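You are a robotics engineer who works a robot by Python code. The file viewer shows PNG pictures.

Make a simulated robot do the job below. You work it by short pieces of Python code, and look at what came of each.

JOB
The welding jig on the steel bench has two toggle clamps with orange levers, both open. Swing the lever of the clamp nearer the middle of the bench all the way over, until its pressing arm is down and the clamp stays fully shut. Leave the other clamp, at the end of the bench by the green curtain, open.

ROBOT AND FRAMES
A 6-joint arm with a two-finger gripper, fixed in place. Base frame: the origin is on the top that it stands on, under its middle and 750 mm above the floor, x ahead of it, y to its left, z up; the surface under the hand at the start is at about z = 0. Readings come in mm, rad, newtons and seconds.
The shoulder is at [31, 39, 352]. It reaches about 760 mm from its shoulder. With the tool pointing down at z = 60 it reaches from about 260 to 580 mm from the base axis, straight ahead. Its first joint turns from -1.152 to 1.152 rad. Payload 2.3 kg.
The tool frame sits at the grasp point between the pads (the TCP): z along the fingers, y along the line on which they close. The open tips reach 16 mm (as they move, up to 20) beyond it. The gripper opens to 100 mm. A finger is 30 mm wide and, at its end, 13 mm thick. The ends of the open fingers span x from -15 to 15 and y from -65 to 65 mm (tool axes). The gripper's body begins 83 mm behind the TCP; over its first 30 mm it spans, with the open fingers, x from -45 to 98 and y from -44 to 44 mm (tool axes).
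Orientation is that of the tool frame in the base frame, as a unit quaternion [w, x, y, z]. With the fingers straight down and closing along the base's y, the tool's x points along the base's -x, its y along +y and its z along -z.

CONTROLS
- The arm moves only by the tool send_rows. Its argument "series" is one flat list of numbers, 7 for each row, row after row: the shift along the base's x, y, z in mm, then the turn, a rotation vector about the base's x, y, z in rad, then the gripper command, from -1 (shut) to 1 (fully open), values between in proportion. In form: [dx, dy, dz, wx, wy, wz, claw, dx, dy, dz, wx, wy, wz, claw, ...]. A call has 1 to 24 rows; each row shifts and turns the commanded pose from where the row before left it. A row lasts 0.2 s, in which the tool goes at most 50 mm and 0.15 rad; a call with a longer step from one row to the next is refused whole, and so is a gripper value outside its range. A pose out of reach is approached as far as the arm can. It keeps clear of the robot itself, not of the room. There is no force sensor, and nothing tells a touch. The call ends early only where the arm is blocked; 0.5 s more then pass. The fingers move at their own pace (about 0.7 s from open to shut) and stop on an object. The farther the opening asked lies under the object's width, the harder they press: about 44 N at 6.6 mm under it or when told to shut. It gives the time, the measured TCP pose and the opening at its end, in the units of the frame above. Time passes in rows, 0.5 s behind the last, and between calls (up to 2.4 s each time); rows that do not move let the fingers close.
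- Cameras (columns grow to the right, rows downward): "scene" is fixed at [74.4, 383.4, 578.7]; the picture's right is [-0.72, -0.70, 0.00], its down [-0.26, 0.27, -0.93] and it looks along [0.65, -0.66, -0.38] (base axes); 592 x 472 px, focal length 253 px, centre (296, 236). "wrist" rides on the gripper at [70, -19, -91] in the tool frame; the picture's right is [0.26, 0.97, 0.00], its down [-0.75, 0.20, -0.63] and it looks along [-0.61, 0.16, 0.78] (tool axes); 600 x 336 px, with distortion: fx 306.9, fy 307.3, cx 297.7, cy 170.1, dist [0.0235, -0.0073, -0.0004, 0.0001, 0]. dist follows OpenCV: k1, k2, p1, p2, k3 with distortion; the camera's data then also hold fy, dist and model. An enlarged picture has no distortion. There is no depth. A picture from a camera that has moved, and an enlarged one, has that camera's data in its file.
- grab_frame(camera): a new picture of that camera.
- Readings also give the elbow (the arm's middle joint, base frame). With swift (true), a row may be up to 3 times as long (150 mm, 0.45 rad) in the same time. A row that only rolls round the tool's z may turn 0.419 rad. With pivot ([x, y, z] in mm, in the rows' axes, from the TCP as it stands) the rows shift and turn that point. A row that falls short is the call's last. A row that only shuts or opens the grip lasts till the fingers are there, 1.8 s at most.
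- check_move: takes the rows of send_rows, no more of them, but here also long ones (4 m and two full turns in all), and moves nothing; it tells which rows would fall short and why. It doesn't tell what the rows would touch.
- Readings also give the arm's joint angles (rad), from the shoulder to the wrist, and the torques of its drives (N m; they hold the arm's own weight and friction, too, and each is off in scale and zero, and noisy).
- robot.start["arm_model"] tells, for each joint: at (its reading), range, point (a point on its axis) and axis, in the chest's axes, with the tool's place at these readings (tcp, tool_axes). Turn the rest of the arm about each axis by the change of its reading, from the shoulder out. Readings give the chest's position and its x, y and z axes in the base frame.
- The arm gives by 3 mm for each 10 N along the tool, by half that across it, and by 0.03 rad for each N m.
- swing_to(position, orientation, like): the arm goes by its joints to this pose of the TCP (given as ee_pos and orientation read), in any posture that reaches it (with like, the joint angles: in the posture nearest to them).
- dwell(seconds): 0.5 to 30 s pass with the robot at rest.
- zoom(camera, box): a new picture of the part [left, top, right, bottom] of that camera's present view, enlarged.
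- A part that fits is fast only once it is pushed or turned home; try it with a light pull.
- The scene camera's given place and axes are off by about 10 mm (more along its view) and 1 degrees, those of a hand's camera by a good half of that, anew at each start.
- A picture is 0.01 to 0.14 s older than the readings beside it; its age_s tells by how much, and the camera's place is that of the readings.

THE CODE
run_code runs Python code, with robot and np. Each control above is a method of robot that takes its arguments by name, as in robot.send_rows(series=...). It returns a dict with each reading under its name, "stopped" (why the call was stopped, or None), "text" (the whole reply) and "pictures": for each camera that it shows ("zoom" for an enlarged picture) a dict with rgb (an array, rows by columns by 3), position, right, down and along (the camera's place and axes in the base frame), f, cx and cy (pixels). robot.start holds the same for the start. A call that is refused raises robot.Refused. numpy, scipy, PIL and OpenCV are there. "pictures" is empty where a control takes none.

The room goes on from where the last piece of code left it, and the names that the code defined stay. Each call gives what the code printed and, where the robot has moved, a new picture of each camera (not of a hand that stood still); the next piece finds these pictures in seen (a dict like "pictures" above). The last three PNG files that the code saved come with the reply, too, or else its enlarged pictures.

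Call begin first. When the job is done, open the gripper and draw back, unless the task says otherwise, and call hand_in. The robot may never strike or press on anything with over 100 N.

Request:
begin()

```text
The code runs in /workdir/runs/start0.
time_s: 0.0
ee_pos: [219.7, 277.2, 460.1]
orientation: [0.0, 0.0, 1.0, 0.0]
width: 100.0
joint angles: [-0.901, 0.122, 0.0, 1.435, 0.0, 1.585, 0.901]
joint torques: [-0.49, -5.47, -0.39, -3.95, 0.09, -0.05, 0.04]
elbow: [69.2, 86.3, 646.0]
chest position: [-0.7, -1.7, 351.6]
chest axes: [[1.0, 0.0, 0.0], [0.0, 1.0, 0.0], [0.0, 0.0, 1.0]]
at 0 s; pictures: scene, wrist
```

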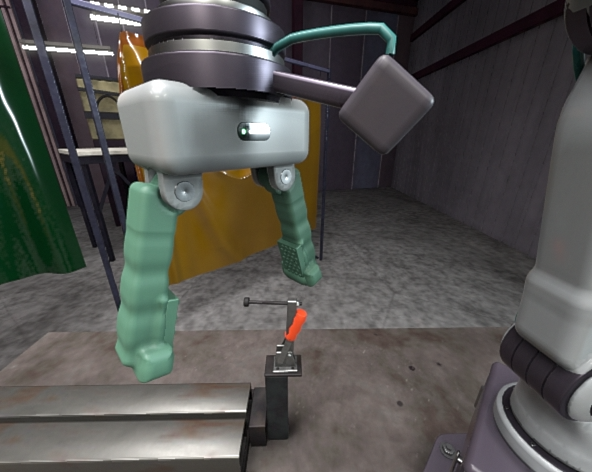

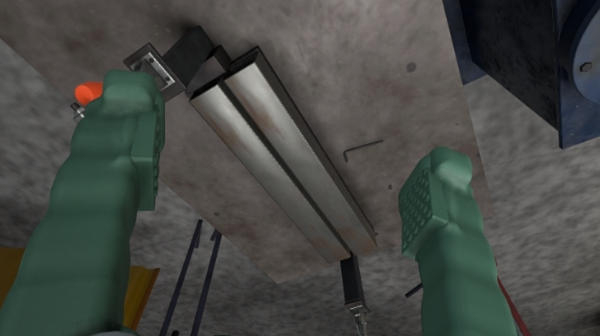

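```python
print(robot.start.keys())
for k,v in robot.start.items():
    if k not in('pictures',): print(k, v)
for c,p in robot.start['pictures'].items():
    print(c,{k:v for k,v in p.items() if k!='rgb'})
z=robot.zoom(camera='scene',box=[220,280,340,400])
print({k:v for k,v in z['pictures']['zoom'].items() if k!='rgb'})
z2=robot.zoom(camera='wrist',box=[40,0,280,170])
```

```text
dict_keys(['stopped', 'text', 'time_s', 'ee_pos', 'orientation', 'width', 'joint angles', 'joint torques', 'elbow', 'chest position', 'chest axes', 'pictures', 'arm_model'])
stopped None
text time_s: 0.0
ee_pos: [219.7, 277.2, 460.1]
orientation: [0.0, 0.0, 1.0, 0.0]
width: 100.0
joint angles: [-0.901, 0.122, 0.0, 1.435, 0.0, 1.585, 0.901]
joint torques: [-0.49, -5.47, -0.39, -3.95, 0.09, -0.05, 0.04]
elbow: [69.2, 86.3, 646.0]
chest position: [-0.7, -1.7, 351.6]
chest axes: [[1.0, 0.0, 0.0], [0.0, 1.0, 0.0], [0.0, 0.0, 1.0]]
time_s 0.0
ee_pos [219.7, 277.2, 460.1]
orientation [0.0, 0.0, 1.0, 0.0]
width 100.0
joint angles [-0.901, 0.122, 0.0, 1.435, 0.0, 1.585, 0.901]
joint torques [-0.49, -5.47, -0.39, -3.95, 0.09, -0.05, 0.04]
elbow [69.2, 86.3, 646.0]
chest position [-0.7, -1.7, 351.6]
chest axes [[1.0, 0.0, 0.0], [0.0, 1.0, 0.0], [0.0, 0.0, 1.0]]
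arm_model {'at': [-0.89989, 0.12235, 0.0, 1.43449, 0.00017, 1.58493, 0.90024], 'range': [[-1.11701, 1.11701], [-1.46608, 2.05949], [0.0, 0.0], [0.03491, 2.56563], [-2.86234, 2.86234], [-2.00713, 2.00713], [-3.00197, 3.00197]], 'point': [[0.0, 0.0, -112.0], [31.1, 39.2, 0.0], [37.8, 47.7, 88.5], [69.7, 87.8, 291.6], [117.8, 148.4, 318.8], [220.5, 277.8, 321.1], [220.5, 277.8, 258.1]], 'axis': [[0.0, 0.0, -1.0], [-0.7833, 0.6217, 0.0], [0.0, 0.0, 0.0], [-0.7833, 0.6217, 0.0], [0.6216, 0.7832, 0.014], [-0.7833, 0.6217, 0.0001], [-0.0002, 0.0, -1.0]], 'slides': [False, False, False, False, False, False, False], 'tcp': [220.5, 277.8, 108.1], 'tool_axes': [[-1.0, 0.0003, 0.0002], [0.0003, 1.0, 0.0], [-0.0002, 0.0, -1.0]]}
scene {'position': array([ 74.4, 383.4, 578.7]), 'right': array([-0.7172, -0.6968,  0.    ]), 'down': array([-0.2617,  0.2694, -0.9268]), 'along': array([ 0.6458, -0.6647, -0.3756]), 'f': 253.4, 'cx': 296.0, 'cy': 236.0, 'age_s': 0.054}
wrist {'position': array([150.6, 258.6, 551.4]), 'right': array([-0.2559,  0.9666, -0.0011]), 'down': array([0.7505, 0.1993, 0.63  ]), 'along': array([ 0.6093,  0.1605, -0.7766]), 'f': 306.9, 'cx': 297.7, 'cy': 170.1, 'fy': 307.3, 'dist': array([ 0.0235, -0.0073, -0.0004,  0.0001,  0.    ]), 'model': 'radial', 'age_s': 0.027}
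{'position': array([ 74.4, 383.4, 578.7]), 'right': array([-0.7172, -0.6968,  0.    ]), 'down': array([-0.2617,  0.2694, -0.9268]), 'along': array([ 0.6458, -0.6647, -0.3756]), 'f': 996.6, 'cx': 358.9, 'cy': -173.1, 'age_s': 0.054}
at 0 s; pictures: 002_zoom.png, 003_zoom.png
```

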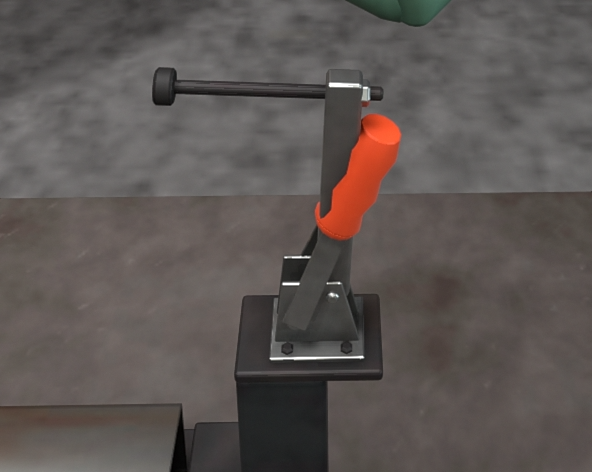

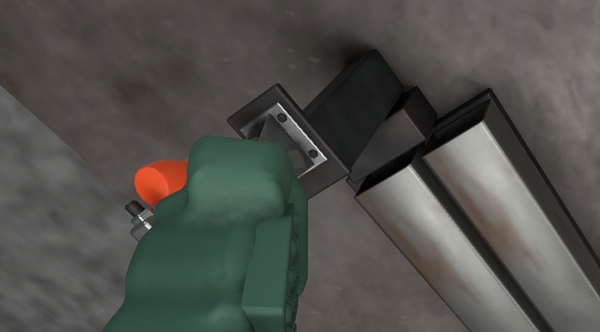

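```python
from scipy.spatial.transform import Rotation as Rot
import cv2
from PIL import Image
np.set_printoptions(precision=3,suppress=True,linewidth=150)
def q2R(q): return Rot.from_quat([q[1],q[2],q[3],q[0]])
def R2q(R):
    q=R.as_quat(); return [q[3],q[0],q[1],q[2]]
state={'pos':np.array(robot.start['ee_pos']),'R':q2R(robot.start['orientation']),'grip':1.0}
last=robot.start
def ray(p,u,v):
    if 'dist' in p and p['dist'] is not None:
        K=np.array([[p['f'],0,p['cx']],[0,p.get('fy',p['f']),p['cy']],[0,0,1]])
        x,y=cv2.undistortPoints(np.array([[[u,v]]],float),K,np.array(p['dist'],float))[0,0]
    else:
        x=(u-p['cx'])/p['f'];y=(v-p['cy'])/p['f']
    d=np.array(p['right'])*x+np.array(p['down'])*y+np.array(p['along'])
    return np.array(p['position'],float),d/np.linalg.norm(d)
def proj(p,X):
    d=np.array(X,float)-p['position']
    x=d@p['right']/(d@p['along']);y=d@p['down']/(d@p['along'])
    if 'dist' in p and p['dist'] is not None:
        k1,k2,p1,p2,k3=p['dist'];r2=x*x+y*y;s=1+k1*r2+k2*r2**2
        x,y=x*s+2*p1*x*y+p2*(r2+2*x*x),y*s+p1*(r2+2*y*y)+2*p2*x*y
    return np.array([p['cx']+p['f']*x,p['cy']+p.get('fy',p['f'])*y])
def tri(obs):
    A=np.zeros((3,3));b=np.zeros(3);rs=[]
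    for p,u,v in obs:
        o,d=ray(p,u,v);M=np.eye(3)-np.outer(d,d);A+=M;b+=M@o;rs.append((o,M))
    X=np.linalg.solve(A,b)
    return X,np.array([np.linalg.norm(M@(X-o)) for o,M in rs])
def onz(p,u,v,z):
    o,d=ray(p,u,v);return o+d*(z-o[2])/d[2]
def rep(r):
    print('t',r['time_s'],'pos',r['ee_pos'],'q',r['orientation'],'w',r['width'],'stopped',r['stopped']);print('  J',r['joint angles'],'T',r['joint torques'])
def mkrows(pos,R=None,grip=None,step=30,astep=0.12):
    R=state['R'] if R is None else R; grip=state['grip'] if grip is None else grip
    d=np.array(pos,float)-state['pos'];w=(R*state['R'].inv()).as_rotvec()
    n=max(1,int(np.ceil(max(np.linalg.norm(d)/step,np.linalg.norm(w)/astep))))
    return [list(d/n)+list(w/n)+[grip]]*n,R,grip
def move(pos,R=None,grip=None,step=30,astep=0.12):
    global last
    rows,R,grip=mkrows(pos,R,grip,step,astep)
    for i in range(0,len(rows),24):
        r=robot.send_rows(series=[float(x) for row in rows[i:i+24] for x in row])
        last=r
        if r['stopped']: break
    state.update(pos=np.array(pos,float),R=R,grip=grip)
    if r['stopped']: state.update(pos=np.array(r['ee_pos']),R=q2R(r['orientation']))
    rep(r);return r
def check(pos,R=None):
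    rows,R,g=mkrows(pos,R,None,1e4,2.5)
    print(robot.check_move(series=[float(x) for row in rows for x in row])['text'])
P={'s0':robot.start['pictures']['scene'],'w0':robot.start['pictures']['wrist'],'sz0':z['pictures']['zoom'],'wz0':z2['pictures']['zoom']}
print(tri([(P['sz0'],381,130),(P['wz0'],152,185)]))
print(tri([(P['sz0'],347,347),(P['wz0'],282,118)]))
print(tri([(P['sz0'],287,347),(P['wz0'],313,154)]))
check([260,60,460])
```

```text
(array([356.247,  73.269, 238.66 ]), array([2.669, 2.669]))
(array([366.192,  90.29 ,  91.531]), array([1.831, 1.831]))
(array([391.669, 112.487,  88.913]), array([2.463, 2.463]))
every row is in reach
at 0 s; pictures: scene, wrist
```

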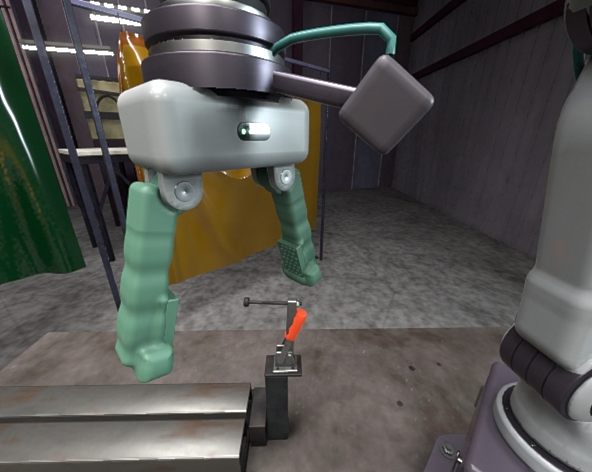

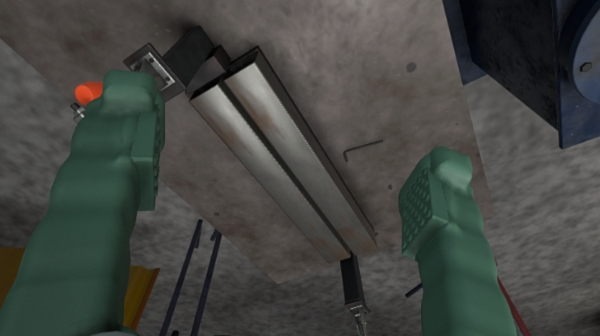

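```python
r=move([260,60,420])
P['w1']=r['pictures']['wrist'];P['s1']=r['pictures']['scene']
z=robot.zoom(camera='wrist',box=[170,20,430,220]);P['wz1']=z['pictures']['zoom']
```

```text
t 2.1 pos [260.9, 60.1, 419.5] q [0.0, 0.0, 1.0, 0.001] w 100.0 stopped None
  J [-0.225, -0.176, 0.0, 1.92, 0.002, 1.398, 0.225] T [-0.73, -2.49, -0.38, -4.23, 0.0, 0.01, 0.08]
Traceback (most recent call last):
  File "code3", line 2, in <module>
    P['w1']=r['pictures']['wrist'];P['s1']=r['pictures']['scene']
            ~~~~~~~~~~~~~^^^^^^^^^
KeyError: 'wrist'
at 2 s; pictures: scene, wrist
```

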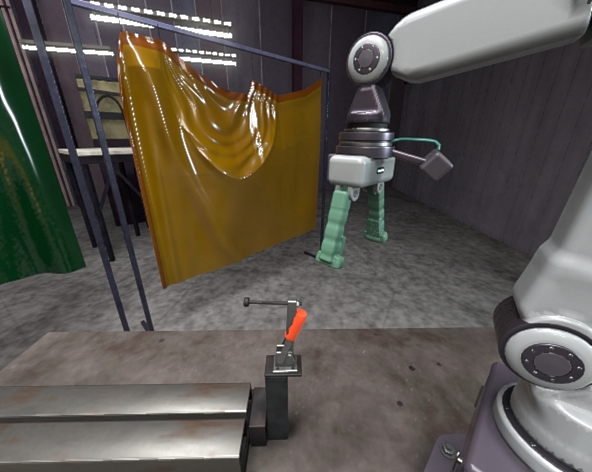

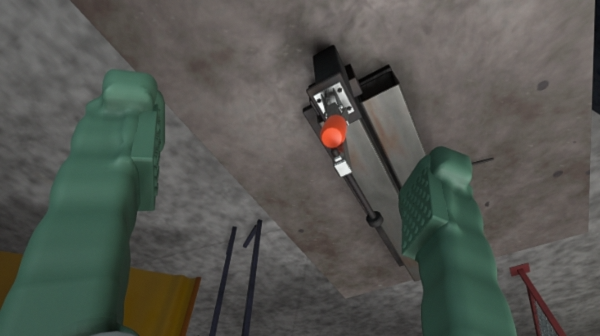

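```python
P['w1']=seen['wrist'];P['s1']=seen['scene']
def zoom(cam,box,name):
    z=robot.zoom(camera=cam,box=box);P[name]=z['pictures']['zoom'];return P[name]
def grab(cam,name):
    z=robot.grab_frame(camera=cam);P[name]=z['pictures'][cam];return P[name]
zoom('wrist',[210,60,470,240],'wz1');zoom('wrist',[270,70,400,160],'wz1b');zoom('scene',[235,285,335,385],'sz1')
```

```text
at 2 s; pictures: 008_zoom.png, 009_zoom.png, 010_zoom.png
```

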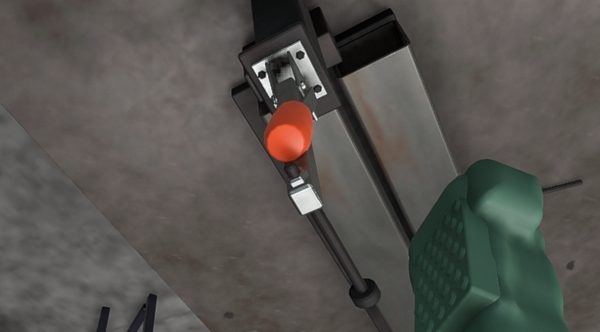

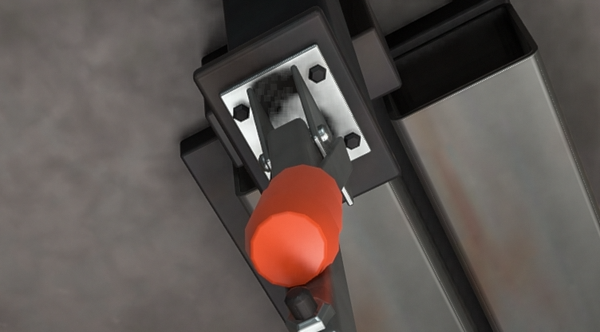

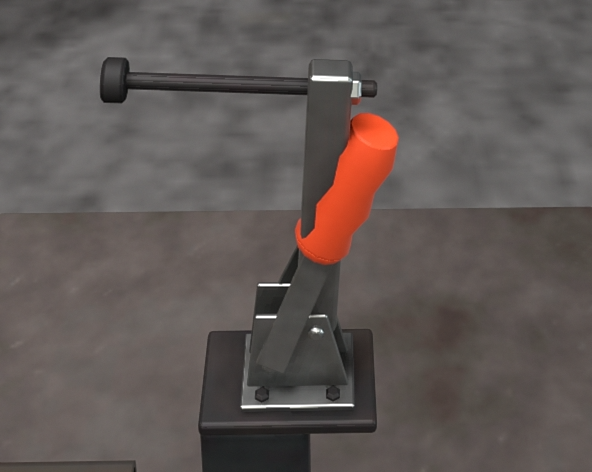

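```python
print('tip',tri([(P['sz1'],375,131),(P['wz1b'],288,248),(P['wz0'],152,185)]))
print('bolt near rear',tri([(P['sz1'],333,393),(P['wz1b'],317,73),(P['wz0'],282,118)]))
print('bolt near front',tri([(P['sz1'],262,394),(P['wz1b'],352,140),(P['wz0'],313,154)]))
print('pad',tri([(P['sz1'],114,79),(P['wz1'],365,294)]))
print('armtop',tri([(P['sz1'],330,68),(P['wz1'],306,200)]))
print('pin',tri([(P['sz1'],316,330),(P['wz1b'],324,133)]))
for n in['w0','w1']:print(n,{k:v for k,v in P[n].items() if k!='rgb'})
print('bolt near rear',tri([(P['wz1b'],317,73),(P['wz0'],282,118)]))
print('bolt near front',tri([(P['wz1b'],352,140),(P['wz0'],313,154)]))
print('tip',tri([(P['wz1b'],288,248),(P['wz0'],152,185)]))
```

```text
tip (array([324.062, 106.287, 283.136]), array([5.595, 1.521, 6.542]))
bolt near rear (array([327.321, 126.972, 165.872]), array([7.745, 2.79 , 9.547]))
bolt near front (array([347.336, 146.511, 165.424]), array([ 8.167,  2.87 , 10.201]))
pad (array([396.979, 177.101, 301.105]), array([0.666, 0.666]))
armtop (array([338.753, 120.588, 306.442]), array([0.368, 0.368]))
pin (array([336.708, 132.785, 187.902]), array([0.814, 0.814]))
w0 {'position': array([150.6, 258.6, 551.4]), 'right': array([-0.256,  0.967, -0.001]), 'down': array([0.75 , 0.199, 0.63 ]), 'along': array([ 0.609,  0.161, -0.777]), 'f': 306.9, 'cx': 297.7, 'cy': 170.1, 'fy': 307.3, 'dist': array([ 0.024, -0.007, -0.   ,  0.   ,  0.   ]), 'model': 'radial', 'age_s': 0.027}
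w1 {'position': array([189.6,  40.3, 511.1]), 'right': array([-0.259,  0.966,  0.002]), 'down': array([0.751, 0.2  , 0.63 ]), 'along': array([ 0.608,  0.164, -0.777]), 'f': 306.9, 'cx': 297.7, 'cy': 170.1, 'fy': 307.3, 'dist': array([ 0.024, -0.007, -0.   ,  0.   ,  0.   ]), 'model': 'radial', 'age_s': 0.048}
bolt near rear (array([320.026, 124.482, 186.594]), array([0.215, 0.215]))
bolt near front (array([338.297, 142.74 , 187.073]), array([0.287, 0.287]))
tip (array([318.386, 104.806, 293.271]), array([0.195, 0.195]))
at 2 s; pictures: none, as the robot has not moved
```

```python
R0=q2R([0,0,1,0])
e=np.array([1,1,0])/2**.5; n=np.array([-1,1,0])/2**.5; up=np.array([0,0,1.])
Rside=Rot.from_rotvec(-e*np.radians(20))*Rot.from_euler('z',-60,degrees=True)*R0
print(Rside.as_matrix())
check([245,210,400],Rot.from_euler('z',-60,degrees=True)*R0)
check([245,210,330],Rside)
```

```text
[[-0.459  0.855  0.242]
 [ 0.825  0.511 -0.242]
 [-0.33   0.089 -0.94 ]]
every row is in reach
every row is in reach
at 2 s; pictures: scene, wrist
```

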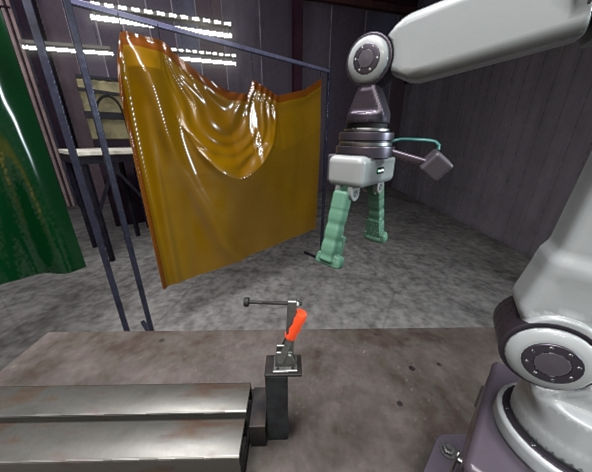

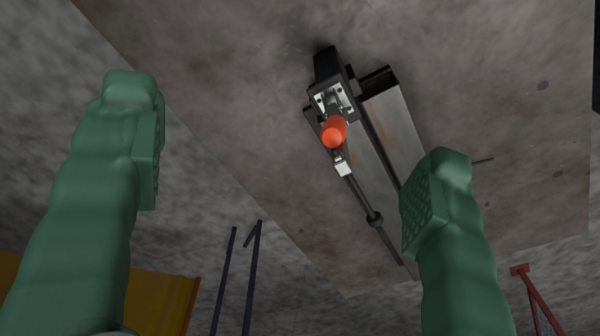

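```python
move([245,210,410],Rot.from_euler('z',-60,degrees=True)*R0)
move([245,210,340],Rside)
grab('wrist','w2');zoom('wrist',[170,20,430,230],'wz2')
```

```text
t 4.5 pos [244.3, 211.5, 409.5] q [0.001, 0.503, 0.864, 0.002] w 100.0 stopped None
  J [-0.714, 0.012, 0.0, 1.775, 0.0, 1.353, 1.768] T [-0.51, -4.31, -0.35, -4.18, 0.18, -0.15, -0.02]
t 5.4 pos [245.0, 211.2, 338.5] q [0.167, 0.491, 0.854, -0.046] w 100.0 stopped None
  J [-0.939, 0.099, 0.0, 2.025, -0.389, 1.107, 2.175] T [-0.09, -5.44, -0.32, -3.81, -0.14, 0.13, -0.02]
at 5 s; pictures: scene, wrist, 017_zoom.png
```

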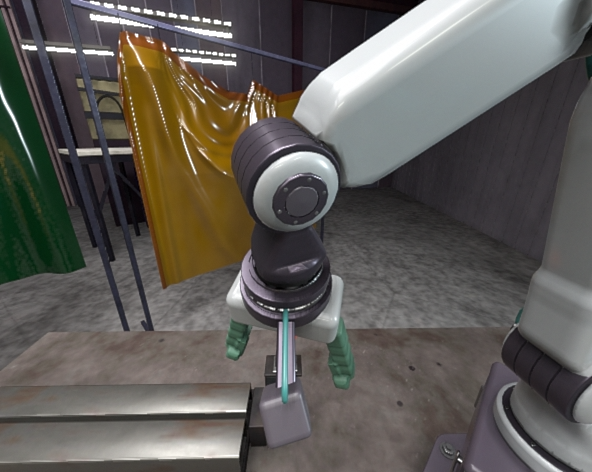

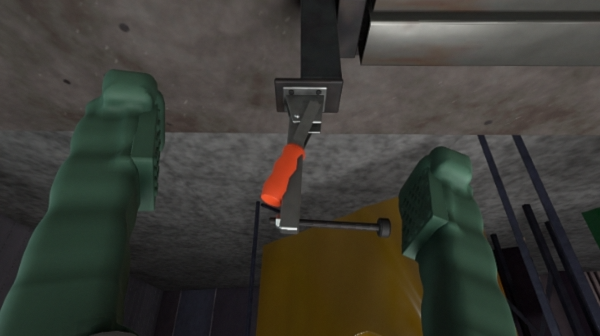

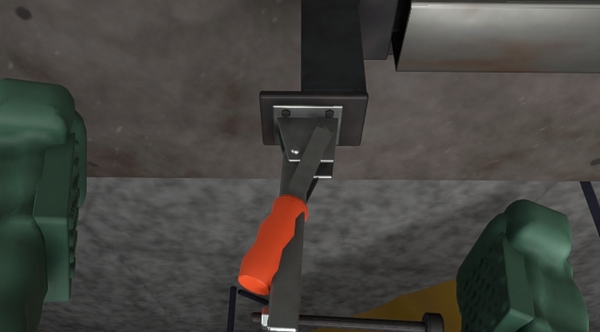

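```python
zoom('wrist',[250,80,360,160],'wz2a');zoom('wrist',[230,130,410,245],'wz2b')
a=P['wz2a']['rgb'];print(a.shape,P['wz2b']['rgb'].shape)
def gam(a,g=0.6): return (255*(a/255.)**g).astype(np.uint8)
Image.fromarray(gam(a)).resize((a.shape[1]*2,a.shape[0]*2),Image.LANCZOS).save('a.png')
b=P['wz2b']['rgb'];Image.fromarray(gam(b)).resize((b.shape[1]*2,b.shape[0]*2),Image.LANCZOS).save('b.png')
```

```text
(332, 600, 3) (332, 600, 3)
at 5 s; pictures: a.png, b.png
```

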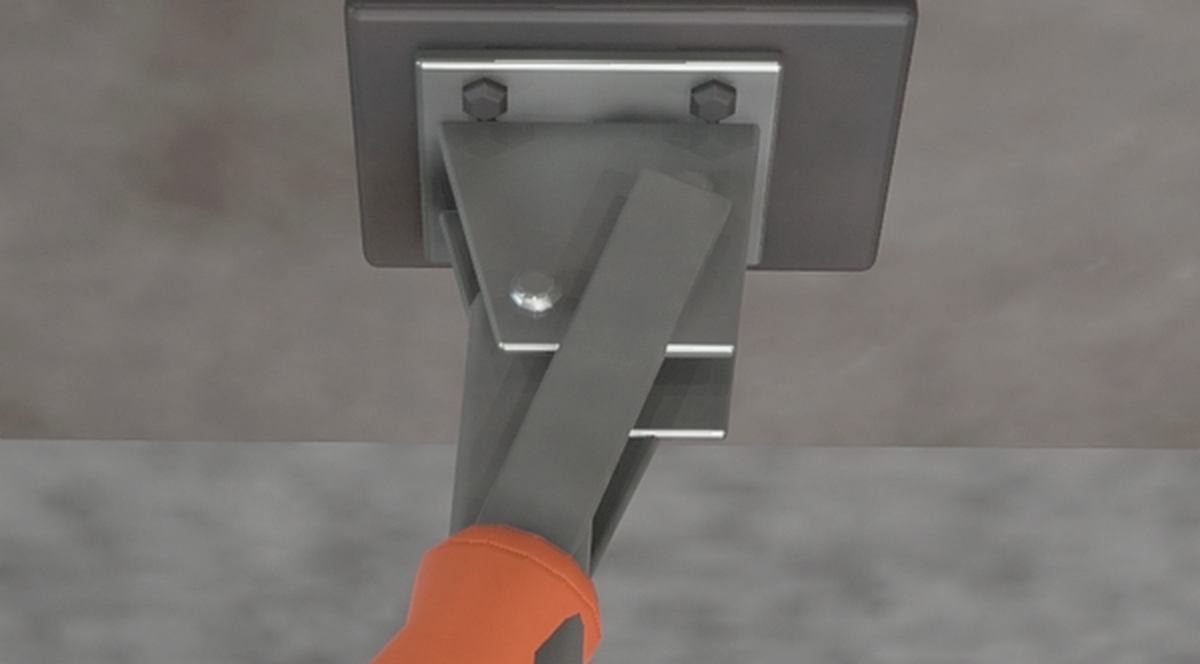

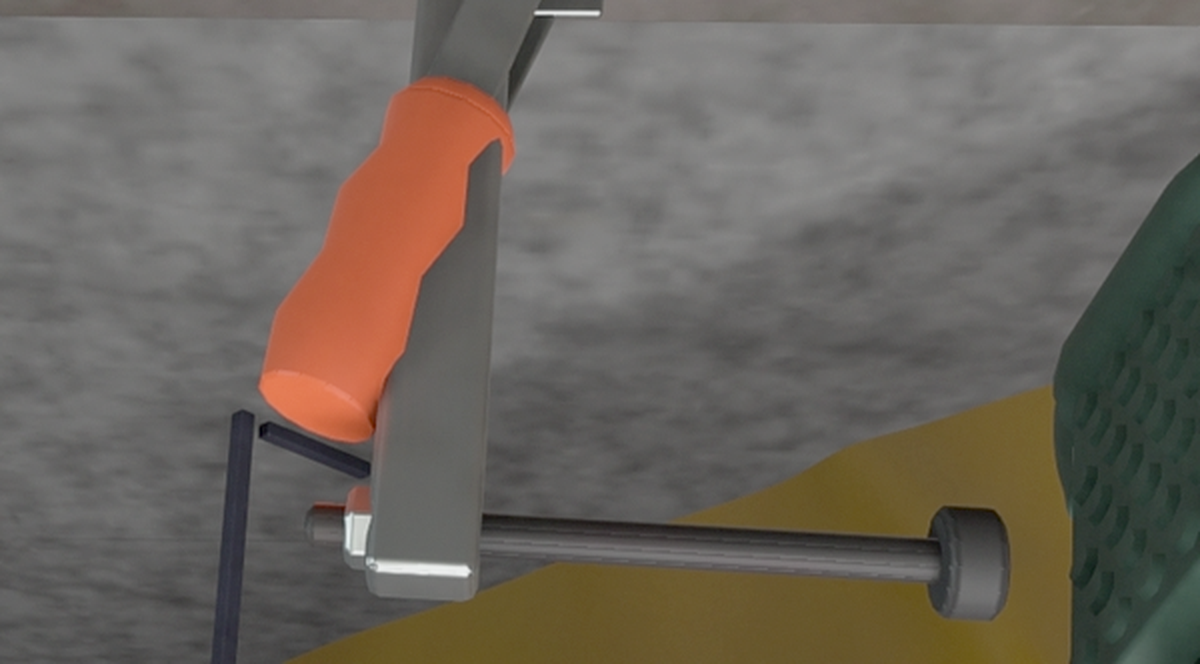

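```python
def sc(X): return np.array([X@e,X@n,X[2]])
def show(nm,obs):
    X,r=tri(obs);print(nm,X,'slz',sc(X),r);return X
A=P['wz2a'];B=P['wz2b']
b1=show('bolt rear',[(P['wz1b'],317,73),(P['wz0'],282,118),(A,242.5,49)])
b2=show('bolt front',[(P['wz1b'],352,140),(P['wz0'],313,154),(A,356.5,49.5)])
tip=show('tip',[(P['wz1b'],288,248),(P['wz0'],152,185),(B,159,203)])
pin=show('pin',[(P['wz1b'],324,133),(A,267,147)])
pad=show('pad',[(P['wz1'],365,294),(B,485,281)])
at=show('armtop',[(P['wz1'],306,200),(B,210,291)])
def onl(p,u,v,l):
    o,d=ray(p,u,v);return o+d*(l-o@n)/(d@n)
l0=np.mean([tip@n,pad@n,at@n]);print(l0)
for nm,p,u,v,dl in [('lever end a',A,322,84,10),('lever end b',A,365,99,10),('lever edge a',A,240,260,10),('lever edge b',A,296,255,10),('piv',A,347,94,8),('tip',B,159,203,0),('grip base',B,226,62,0),('spindle end',B,153,262,0),('pad end',B,503,281,0),('plate',A,250,173,8),('plate',A,366,175,8),('plate',A,221,62,8),('plate',A,379,63,8)]:
    print(nm,sc(onl(p,u,v,l0+dl)))
```

```text
bolt rear [320.007 124.428 185.543] slz [ 314.264 -138.295  185.543] [0.323 0.711 0.88 ]
bolt front [338.493 142.771 185.672] slz [ 340.305 -138.396  185.672] [0.341 0.84  0.897]
tip [318.236 104.682 292.973] slz [ 299.048 -151.006  292.973] [0.506 0.096 0.601]
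pin [326.221 126.064 211.525] slz [ 319.814 -141.532  211.525] [0.518 0.518]
pad [381.034 166.78  315.645] slz [ 387.363 -151.5    315.645] [0.568 0.568]
armtop [328.566 115.222 318.818] slz [ 313.806 -150.857  318.818] [0.644 0.644]
-151.121151931477
lever end a [ 331.909 -141.121  192.68 ]
lever end b [ 341.563 -141.121  197.245]
lever edge a [ 313.873 -141.121  242.188]
lever edge b [ 325.56  -141.121  240.882]
piv [ 337.687 -143.121  193.852]
tip [ 298.55  -151.121  292.504]
grip base [ 317.01  -151.121  244.552]
spindle end [ 297.743 -151.121  310.096]
pad end [ 391.723 -151.121  315.324]
plate [ 315.682 -143.121  217.183]
plate [ 341.168 -143.121  217.706]
plate [ 308.587 -143.121  183.889]
plate [ 345.428 -143.121  184.148]
at 5 s; pictures: none, as the robot has not moved
```

```python
def W(s,l,z): return e*s+n*l+up*z
Ryaw=Rot.from_euler('z',45,degrees=True)*R0
def Rt(a): return Rot.from_rotvec(-n*np.radians(a))*Ryaw   # a>0: tool points down and forward
print(Rt(21).as_matrix())
piv=np.array([335.5,198.]);L0=-151.
def lev(phi,r): return W(piv[0]+r*np.sin(np.radians(phi)),L0,piv[1]+r*np.cos(np.radians(phi)))
for phi,a in [(-21,0),(-21,21),(-21,35),(-21,45),(-21,55),(20,-20),(40,-30),(40,-40),(70,-30),(70,-45),(-90,30),(-90,45)]:
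    print(phi,a,lev(phi,85),end=' ');check(lev(phi,85),Rt(a))
print(sc(tri([(P['w0'],190,99),(P['w1'],362,103)])[0]),sc(tri([(P['w0'],255,60),(P['w1'],398,84),(P['w2'],371,21)])[0]))
```

```text
[[-0.66  -0.707  0.253]
 [-0.66   0.707  0.253]
 [-0.358  0.    -0.934]]
-21 0 [322.468 108.922 277.354] every row is in reach
-21 21 [322.468 108.922 277.354] every row is in reach
-21 35 [322.468 108.922 277.354] would fall short: row 1 (row 1: joint 3 at its end (1 is at the shoulder); short by 40.0 mm and 0.506 rad; another posture of the arm reaches the last pose)
-21 45 [322.468 108.922 277.354] would fall short: row 1 (row 1: joint 3 at its end (1 is at the shoulder); short by 67.0 mm and 0.855 rad; no clear posture reaches the last pose from here; it does with the tool turned by [-0.192, 0.192, 0.0] rad about the base axes)
-21 55 [322.468 108.922 277.354] would fall short: row 1 (row 1: joint 3 at its end (1 is at the shoulder); short by 78.0 mm and 0.995 rad; no clear posture reaches the last pose from here; it does with the tool turned by [-0.052, 0.209, 0.157] rad about the base axes)
20 -20 [364.564 151.018 277.874] every row is in reach
40 -30 [382.642 169.095 263.114] every row is in reach
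40 -40 [382.642 169.095 263.114] every row is in reach
70 -30 [400.487 186.941 227.072] every row is in reach
70 -45 [400.487 186.941 227.072] would fall short: row 1 (row 1: joint 5 at its end (1 is at the shoulder); short by 7.0 mm and 0.07 rad; no clear posture reaches the last pose from here; it does with the tool turned by [0.192, -0.192, 0.0] rad about the base axes)
-90 30 [283.903  70.357 198.   ] would fall short: row 1 (row 1: joint 3 at its end (1 is at the shoulder); short by 111.0 mm and 0.977 rad; no clear posture reaches the last pose from here; it does with the tool turned by [-0.017, 0.244, 0.087] rad about the base axes)
-90 45 [283.903  70.357 198.   ] would fall short: row 1 (row 1: joint 3 at its end (1 is at the shoulder); short by 127.0 mm and 1.152 rad; no clear posture reaches the last pose from here; it does with the tool turned by [-0.07, 0.454, 0.262] rad about the base axes)
[ 364.416 -130.625  172.672] [378.689 -69.075 143.693]
at 5 s; pictures: scene, wrist
```

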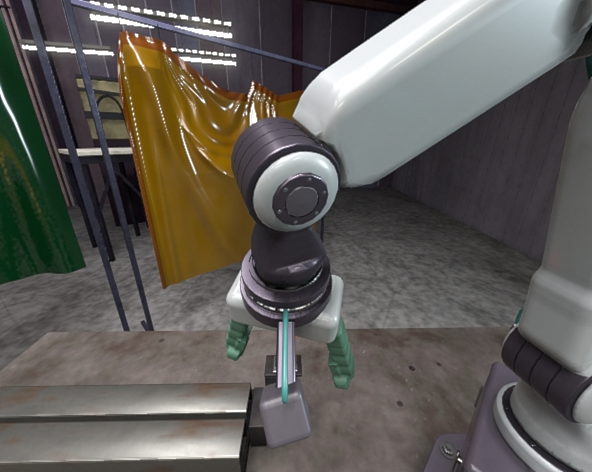

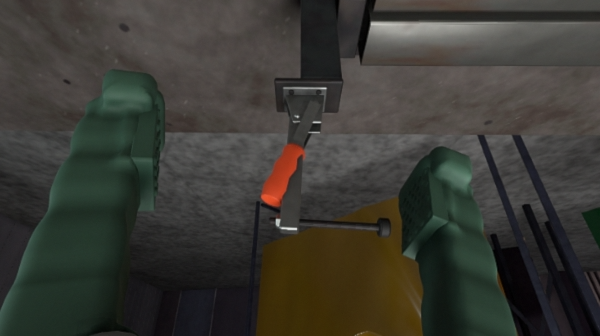

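```python
move([245,210,410],Rot.from_euler('z',-60,degrees=True)*R0)
check(W(290,L0,400),Rt(10))
move(W(290,L0,400),Rt(10))
grab('wrist','w3');zoom('wrist',[200,60,440,260],'wz3')
```

```text
t 6.5 pos [243.9, 212.6, 411.8] q [0.0, 0.5, 0.866, -0.002] w 100.0 stopped None
  J [-0.714, 0.016, 0.0, 1.763, 0.002, 1.367, 1.759] T [-0.64, -4.71, -0.41, -3.75, 0.02, -0.15, 0.1]
every row is in reach
t 10.0 pos [312.3, 100.0, 400.5] q [0.081, -0.382, 0.92, 0.035] w 100.0 stopped None
  J [-0.251, -0.077, 0.0, 1.92, 0.099, 1.148, -0.569] T [-0.32, -4.4, -0.32, -3.85, 0.22, -0.31, 0.02]
at 10 s; pictures: scene, wrist, 038_zoom.png
```

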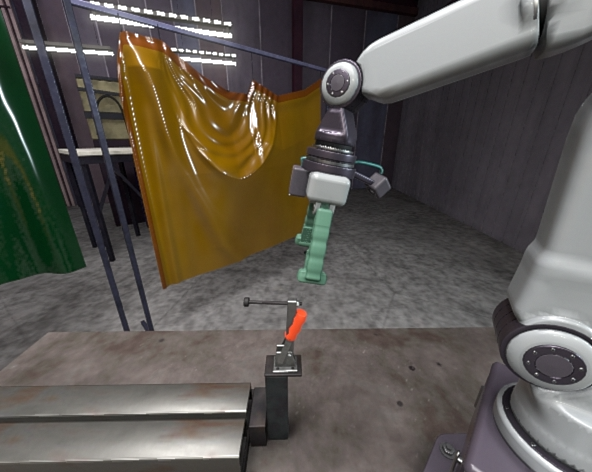

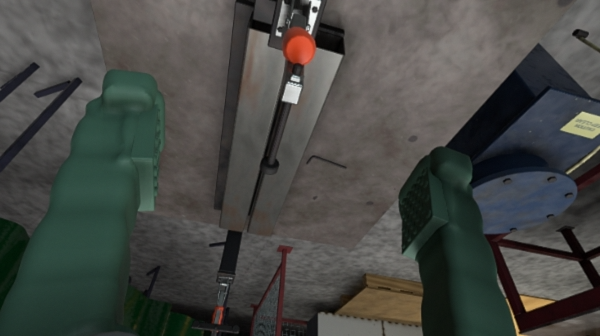

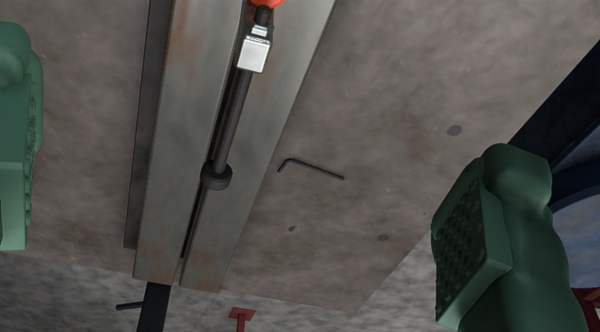

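```python
zoom('wrist',[230,0,370,110],'wz3a');zoom('wrist',[160,230,290,336],'wz3far')
for nm,X in[('tip',tip),('armtop',at),('pad',pad)]:print(nm,proj(P['wz3a'],X),proj(P['wz3'],X))
```

```text
tip [300.335 144.869] [267.207 -19.306]
armtop [276.749 276.282] [254.323  52.48 ]
pad [206.816 498.798] [216.121 174.032]
at 10 s; pictures: 040_zoom.png, 041_zoom.png
```

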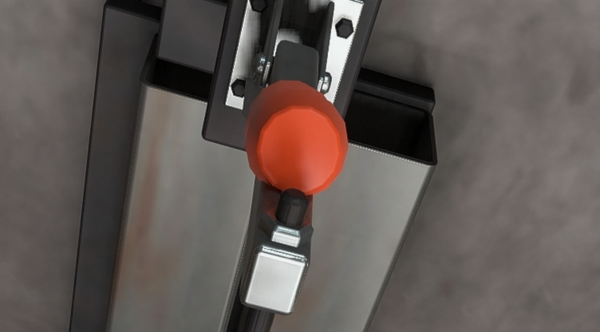

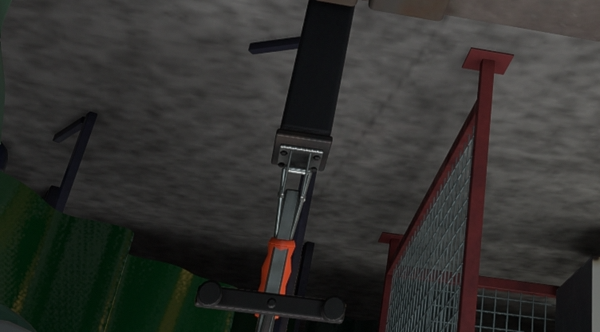

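```python
check(lev(-21,150),Rt(18));check(lev(-21,120),Rt(21))
move(lev(-21,150),Rt(16),grip=0.1,step=20)
grab('wrist','w4');zoom('scene',[220,220,380,380],'sz4')
```

```text
every row is in reach
every row is in reach
t 11.1 pos [307.2, 92.7, 337.1] q [0.128, -0.378, 0.915, 0.055] w 55.0 stopped None
  J [-0.188, -0.084, 0.0, 2.218, 0.222, 0.787, -0.735] T [-0.59, -3.89, -0.33, -4.22, 0.12, -0.19, 0.08]
at 11 s; pictures: scene, wrist, 046_zoom.png
```

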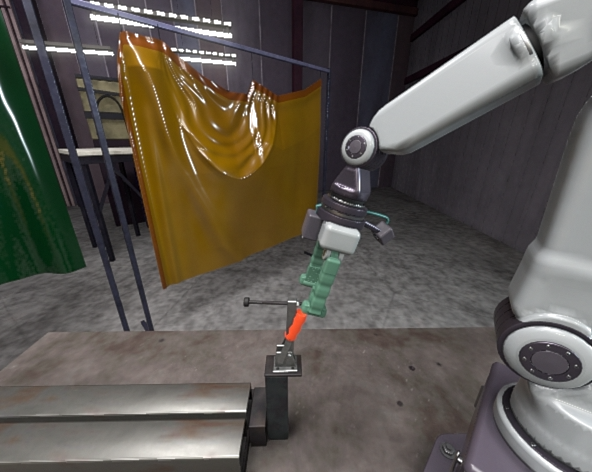

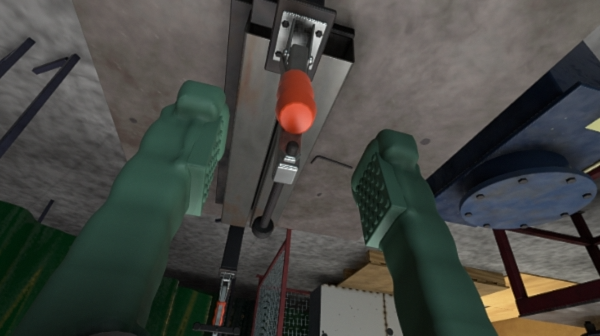

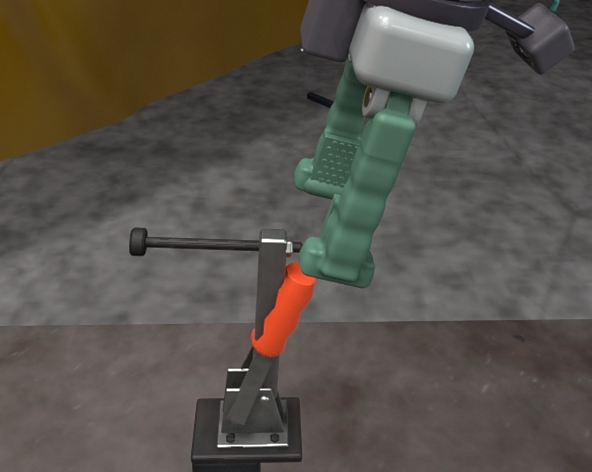

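```python
print(proj(P['w4'],tip),proj(P['w4'],at))
move(lev(-21,115),Rt(21),step=12)
move(lev(-21,86),Rt(21),step=10)
grab('wrist','w5');zoom('scene',[235,255,355,375],'sz5');zoom('wrist',[170,60,430,260],'wz5')
print(proj(P['w5'],tip),proj(P['w5'],last['ee_pos']))
```

```text
[294.447 114.55 ] [283.675 172.08 ]
t 12.1 pos [316.2, 102.0, 306.4] q [0.168, -0.375, 0.909, 0.07] w 55.0 stopped None
  J [-0.182, -0.024, 0.0, 2.334, 0.394, 0.56, -0.908] T [-0.86, -4.38, -0.32, -3.92, 0.13, -0.23, 0.09]
t 13.0 pos [322.8, 108.8, 278.9] q [0.169, -0.375, 0.909, 0.07] w 55.0 stopped None
  J [-0.204, 0.07, 0.0, 2.367, 0.48, 0.438, -0.99] T [-0.74, -4.93, -0.28, -3.06, 0.31, -0.38, 0.01]
[299.745 190.096] [298.264 163.829]
at 13 s; pictures: scene, wrist, 051_zoom.png, 052_zoom.png
```

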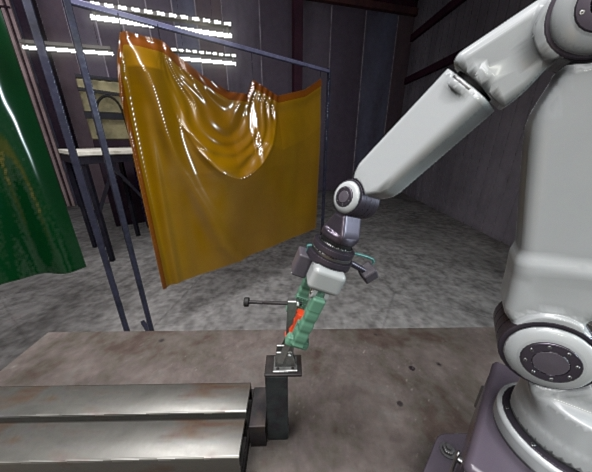

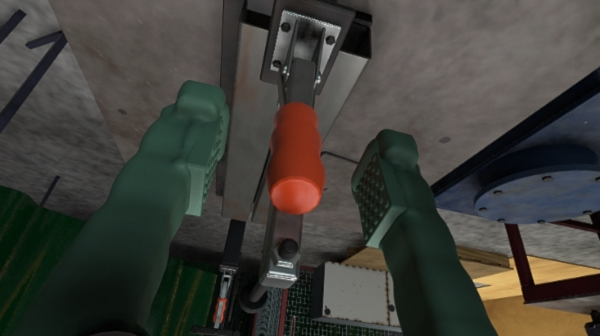

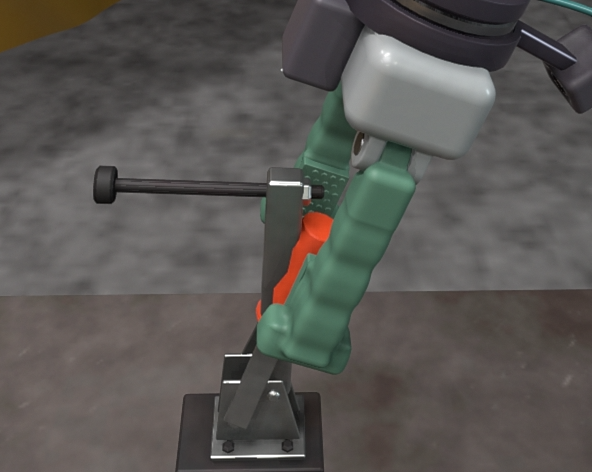

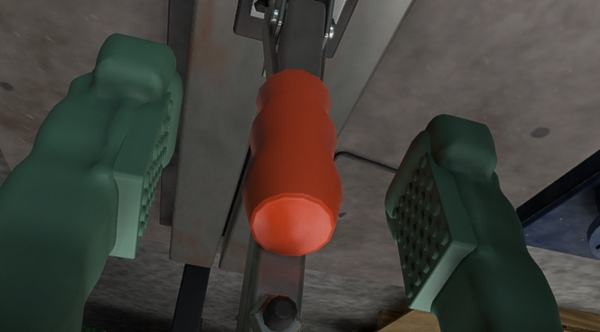

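```python
def grip(w):
    global last
    g=w/50-1;state['grip']=g
    last=robot.send_rows(series=[0,0,0,0,0,0,g]);rep(last);return last
grip(28)
zoom('wrist',[190,80,410,260],'wz6');zoom('scene',[235,255,355,375],'sz6')
```

```text
t 13.8 pos [322.7, 108.8, 278.9] q [0.169, -0.375, 0.909, 0.07] w 28.2 stopped None
  J [-0.204, 0.07, 0.0, 2.367, 0.482, 0.438, -0.99] T [-0.41, -4.44, -0.4, -3.39, 0.21, -0.27, 0.04]
at 14 s; pictures: scene, wrist, 055_zoom.png, 056_zoom.png
```

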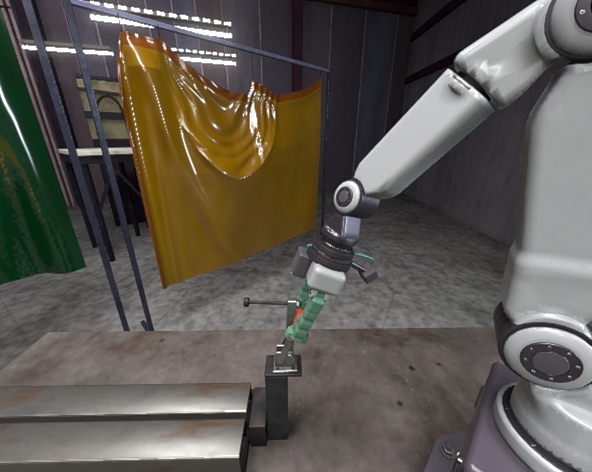

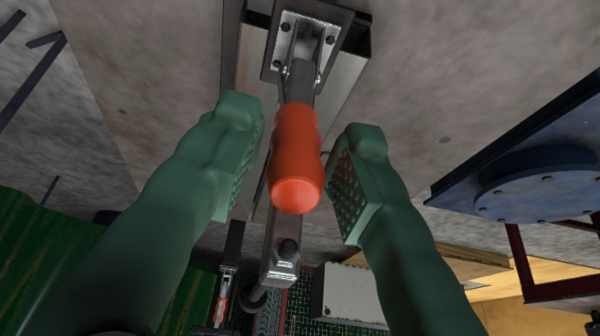

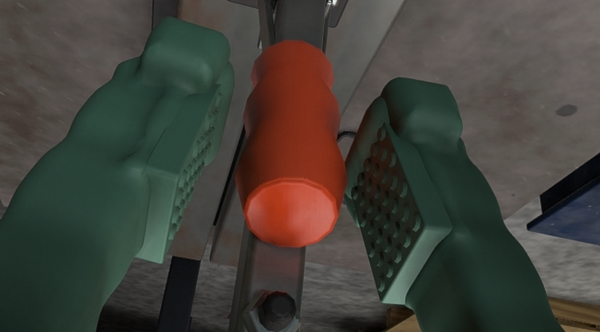

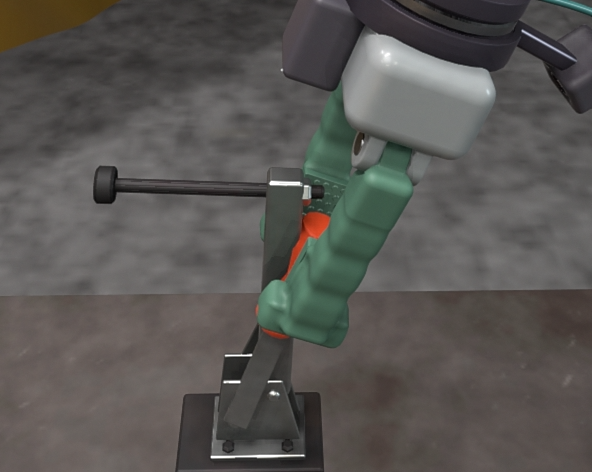

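```python
grip(17.5)
zoom('scene',[235,255,355,375],'sz7')
move(lev(-17,86),Rt(17),step=2)
zoom('scene',[235,255,355,375],'sz8')
print(sc(np.array(last['ee_pos'])),sc(state['pos']))
```

```text
t 14.4 pos [322.7, 108.8, 278.9] q [0.169, -0.375, 0.909, 0.07] w 17.1 stopped None
  J [-0.204, 0.07, 0.0, 2.367, 0.482, 0.438, -0.99] T [-0.42, -4.4, -0.35, -3.42, 0.22, -0.27, 0.03]
t 15.5 pos [326.3, 114.1, 280.2] q [0.136, -0.378, 0.914, 0.058] w 17.1 stopped None
  J [-0.243, 0.103, 0.0, 2.288, 0.314, 0.513, -0.798] T [-0.57, -4.49, -0.37, -3.49, 0.16, -0.24, 0.07]
[ 311.41  -150.048  280.2  ] [ 310.356 -151.     280.242]
at 16 s; pictures: scene, wrist, 059_zoom.png, 061_zoom.png
```

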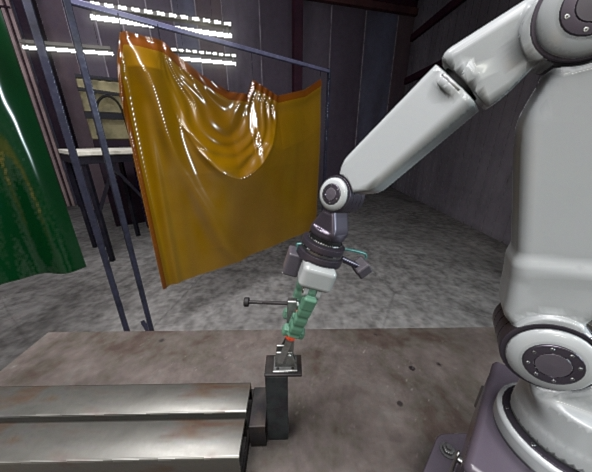

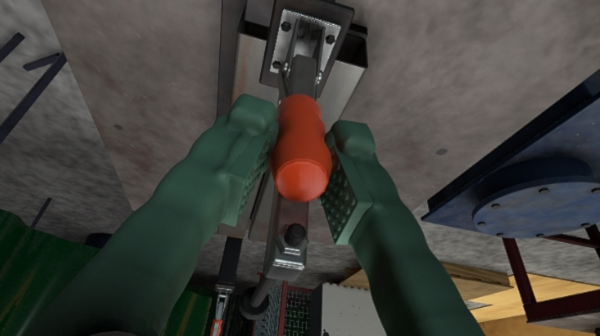

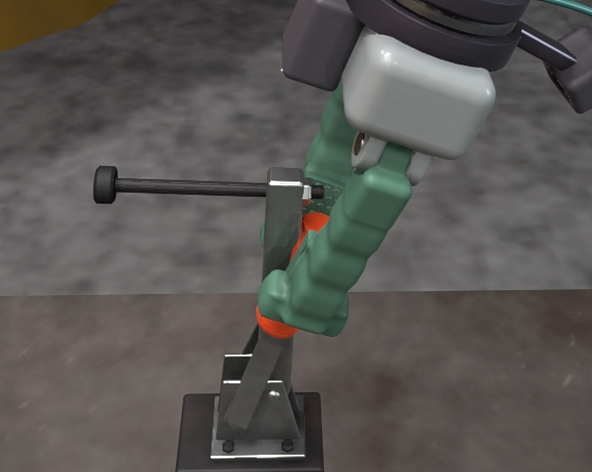

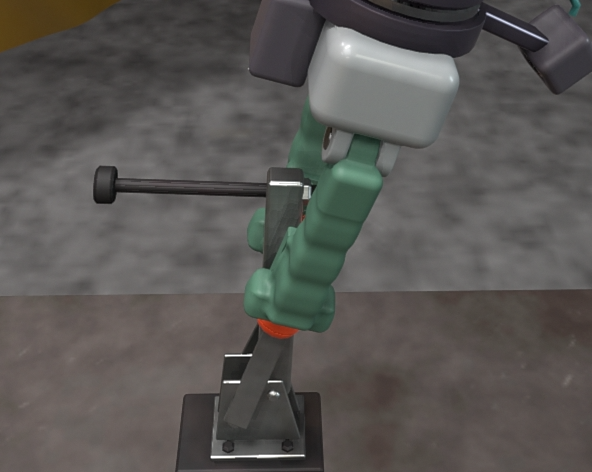

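```python
move(lev(-21,86),Rt(21),step=3)
grip(12)
zoom('wrist',[190,80,410,260],'wz9');zoom('scene',[235,255,355,375],'sz9')
print(sc(np.array(last['ee_pos'])),sc(state['pos']))
```

```text
t 16.4 pos [323.4, 109.5, 278.1] q [0.168, -0.375, 0.909, 0.069] w 17.1 stopped None
  J [-0.206, 0.073, 0.0, 2.367, 0.476, 0.436, -0.984] T [-0.3, -4.72, -0.29, -3.27, 0.26, -0.34, 0.0]
t 17.0 pos [323.1, 109.8, 277.9] q [0.167, -0.375, 0.909, 0.069] w 16.2 stopped None
  J [-0.208, 0.075, 0.0, 2.367, 0.48, 0.436, -0.986] T [1.21, -3.85, -0.39, -3.95, 0.0, -0.77, 0.01]
[ 306.107 -150.826  277.9  ] [ 304.68  -151.     278.288]
at 17 s; pictures: scene, wrist, 065_zoom.png, 066_zoom.png
```

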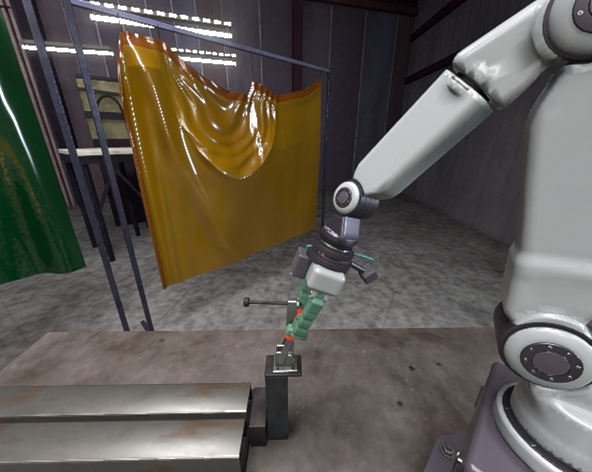

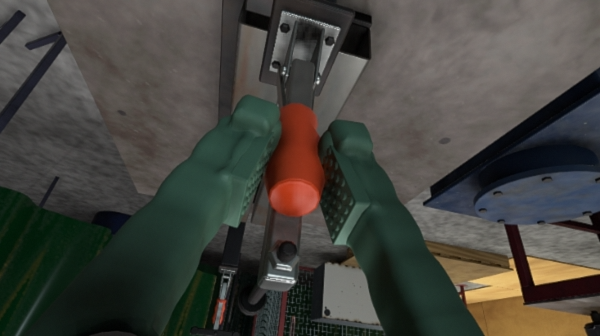

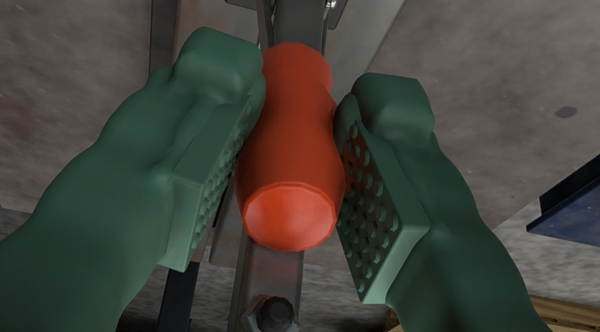

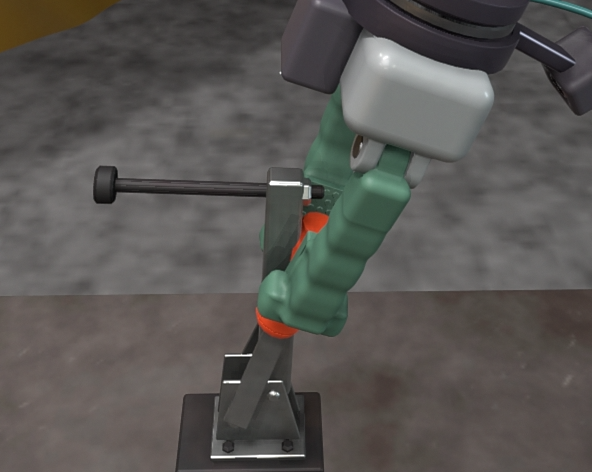

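```python
move(lev(-18,86),Rt(18),step=2)
zoom('scene',[235,255,355,375],'sz10')
print(sc(np.array(last['ee_pos'])),sc(state['pos']))
```

```text
t 17.9 pos [324.9, 111.2, 278.7] q [0.142, -0.378, 0.913, 0.06] w 16.2 stopped None
  J [-0.232, 0.096, 0.0, 2.309, 0.347, 0.497, -0.838] T [0.4, -4.99, -0.3, -4.27, 0.24, -1.03, -0.02]
[ 308.369 -151.109  278.7  ] [ 308.925 -151.     279.791]
at 18 s; pictures: scene, wrist, 069_zoom.png
```

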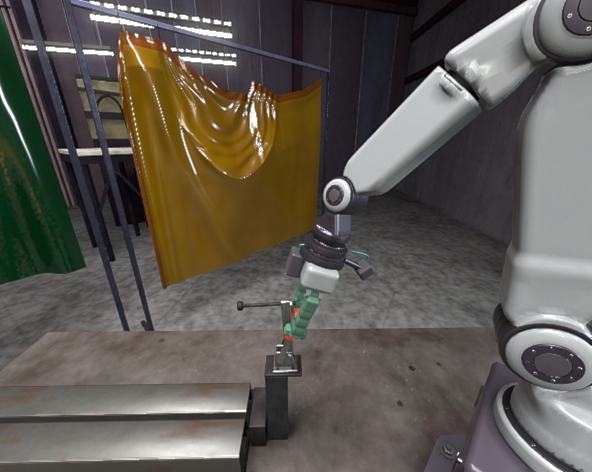

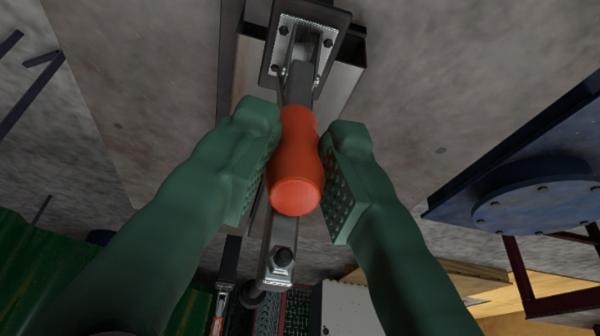

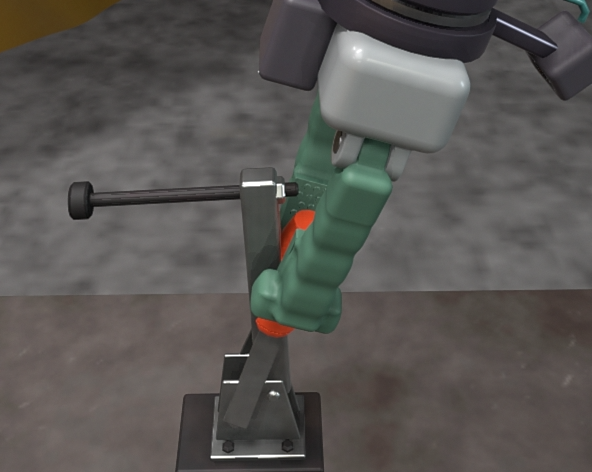

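```python
def step(phi,a=None,r=86,st=3):
    a=-phi if a is None else a
    rr=move(lev(phi,r),Rt(a),step=st)
    m=sc(np.array(rr['ee_pos']));c=sc(state['pos']);d=m-c
    t=np.array([np.cos(np.radians(phi)),0,-np.sin(np.radians(phi))]);rad=np.array([np.sin(np.radians(phi)),0,np.cos(np.radians(phi))])
    er=(q2R(rr['orientation'])*state['R'].inv()).as_rotvec()
    print('  phi',phi,'err tang %.1f rad %.1f lat %.1f'%(d@t,d@rad,d[1]),'rot',sc(er))
    return d@t,d@rad,rr
for phi in(-13,-8,-3,2):
    dt,dr,rr=step(phi)
    if abs(dt)>3 or abs(dr)>4 or rr['stopped']:break
zoom('scene',[215,255,355,395],'sz11')
```

```text
t 18.9 pos [329.8, 118.5, 282.6] q [0.102, -0.38, 0.918, 0.045] w 16.2 stopped None
  J [-0.276, 0.141, 0.0, 2.213, 0.197, 0.602, -0.66] T [0.64, -5.59, -0.29, -4.59, -0.11, -0.89, 0.03]
  phi -13 err tang 1.0 rad 0.6 lat 1.6 rot [0.005 0.003 0.   ]
t 19.7 pos [335.6, 123.6, 282.7] q [0.063, -0.38, 0.923, 0.025] w 16.2 stopped None
  J [-0.318, 0.197, 0.0, 2.11, 0.091, 0.716, -0.531] T [-0.42, -7.04, -0.3, -4.5, 0.17, -0.59, -0.05]
  phi -8 err tang 1.1 rad -0.6 lat 1.1 rot [-0.002  0.004 -0.004]
t 20.9 pos [340.6, 127.6, 285.2] q [0.023, -0.381, 0.924, 0.009] w 16.2 stopped None
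  J [-0.349, 0.258, 0.0, 2.007, 0.026, 0.833, -0.45] T [0.26, -5.97, -0.37, -4.58, -0.42, -0.58, 0.05]
  phi -3 err tang 0.1 rad 1.3 lat 0.4 rot [-0.001  0.003 -0.003]
t 21.8 pos [346.6, 133.9, 283.6] q [-0.017, -0.381, 0.924, -0.008] w 16.2 stopped None
  J [-0.379, 0.326, 0.0, 1.901, -0.019, 0.949, -0.393] T [-0.47, -6.84, -0.36, -3.75, 0.24, -0.43, -0.01]
  phi 2 err tang 1.3 rad -0.3 lat 0.6 rot [-0.002  0.003 -0.003]
at 22 s; pictures: scene, wrist, 075_zoom.png
```

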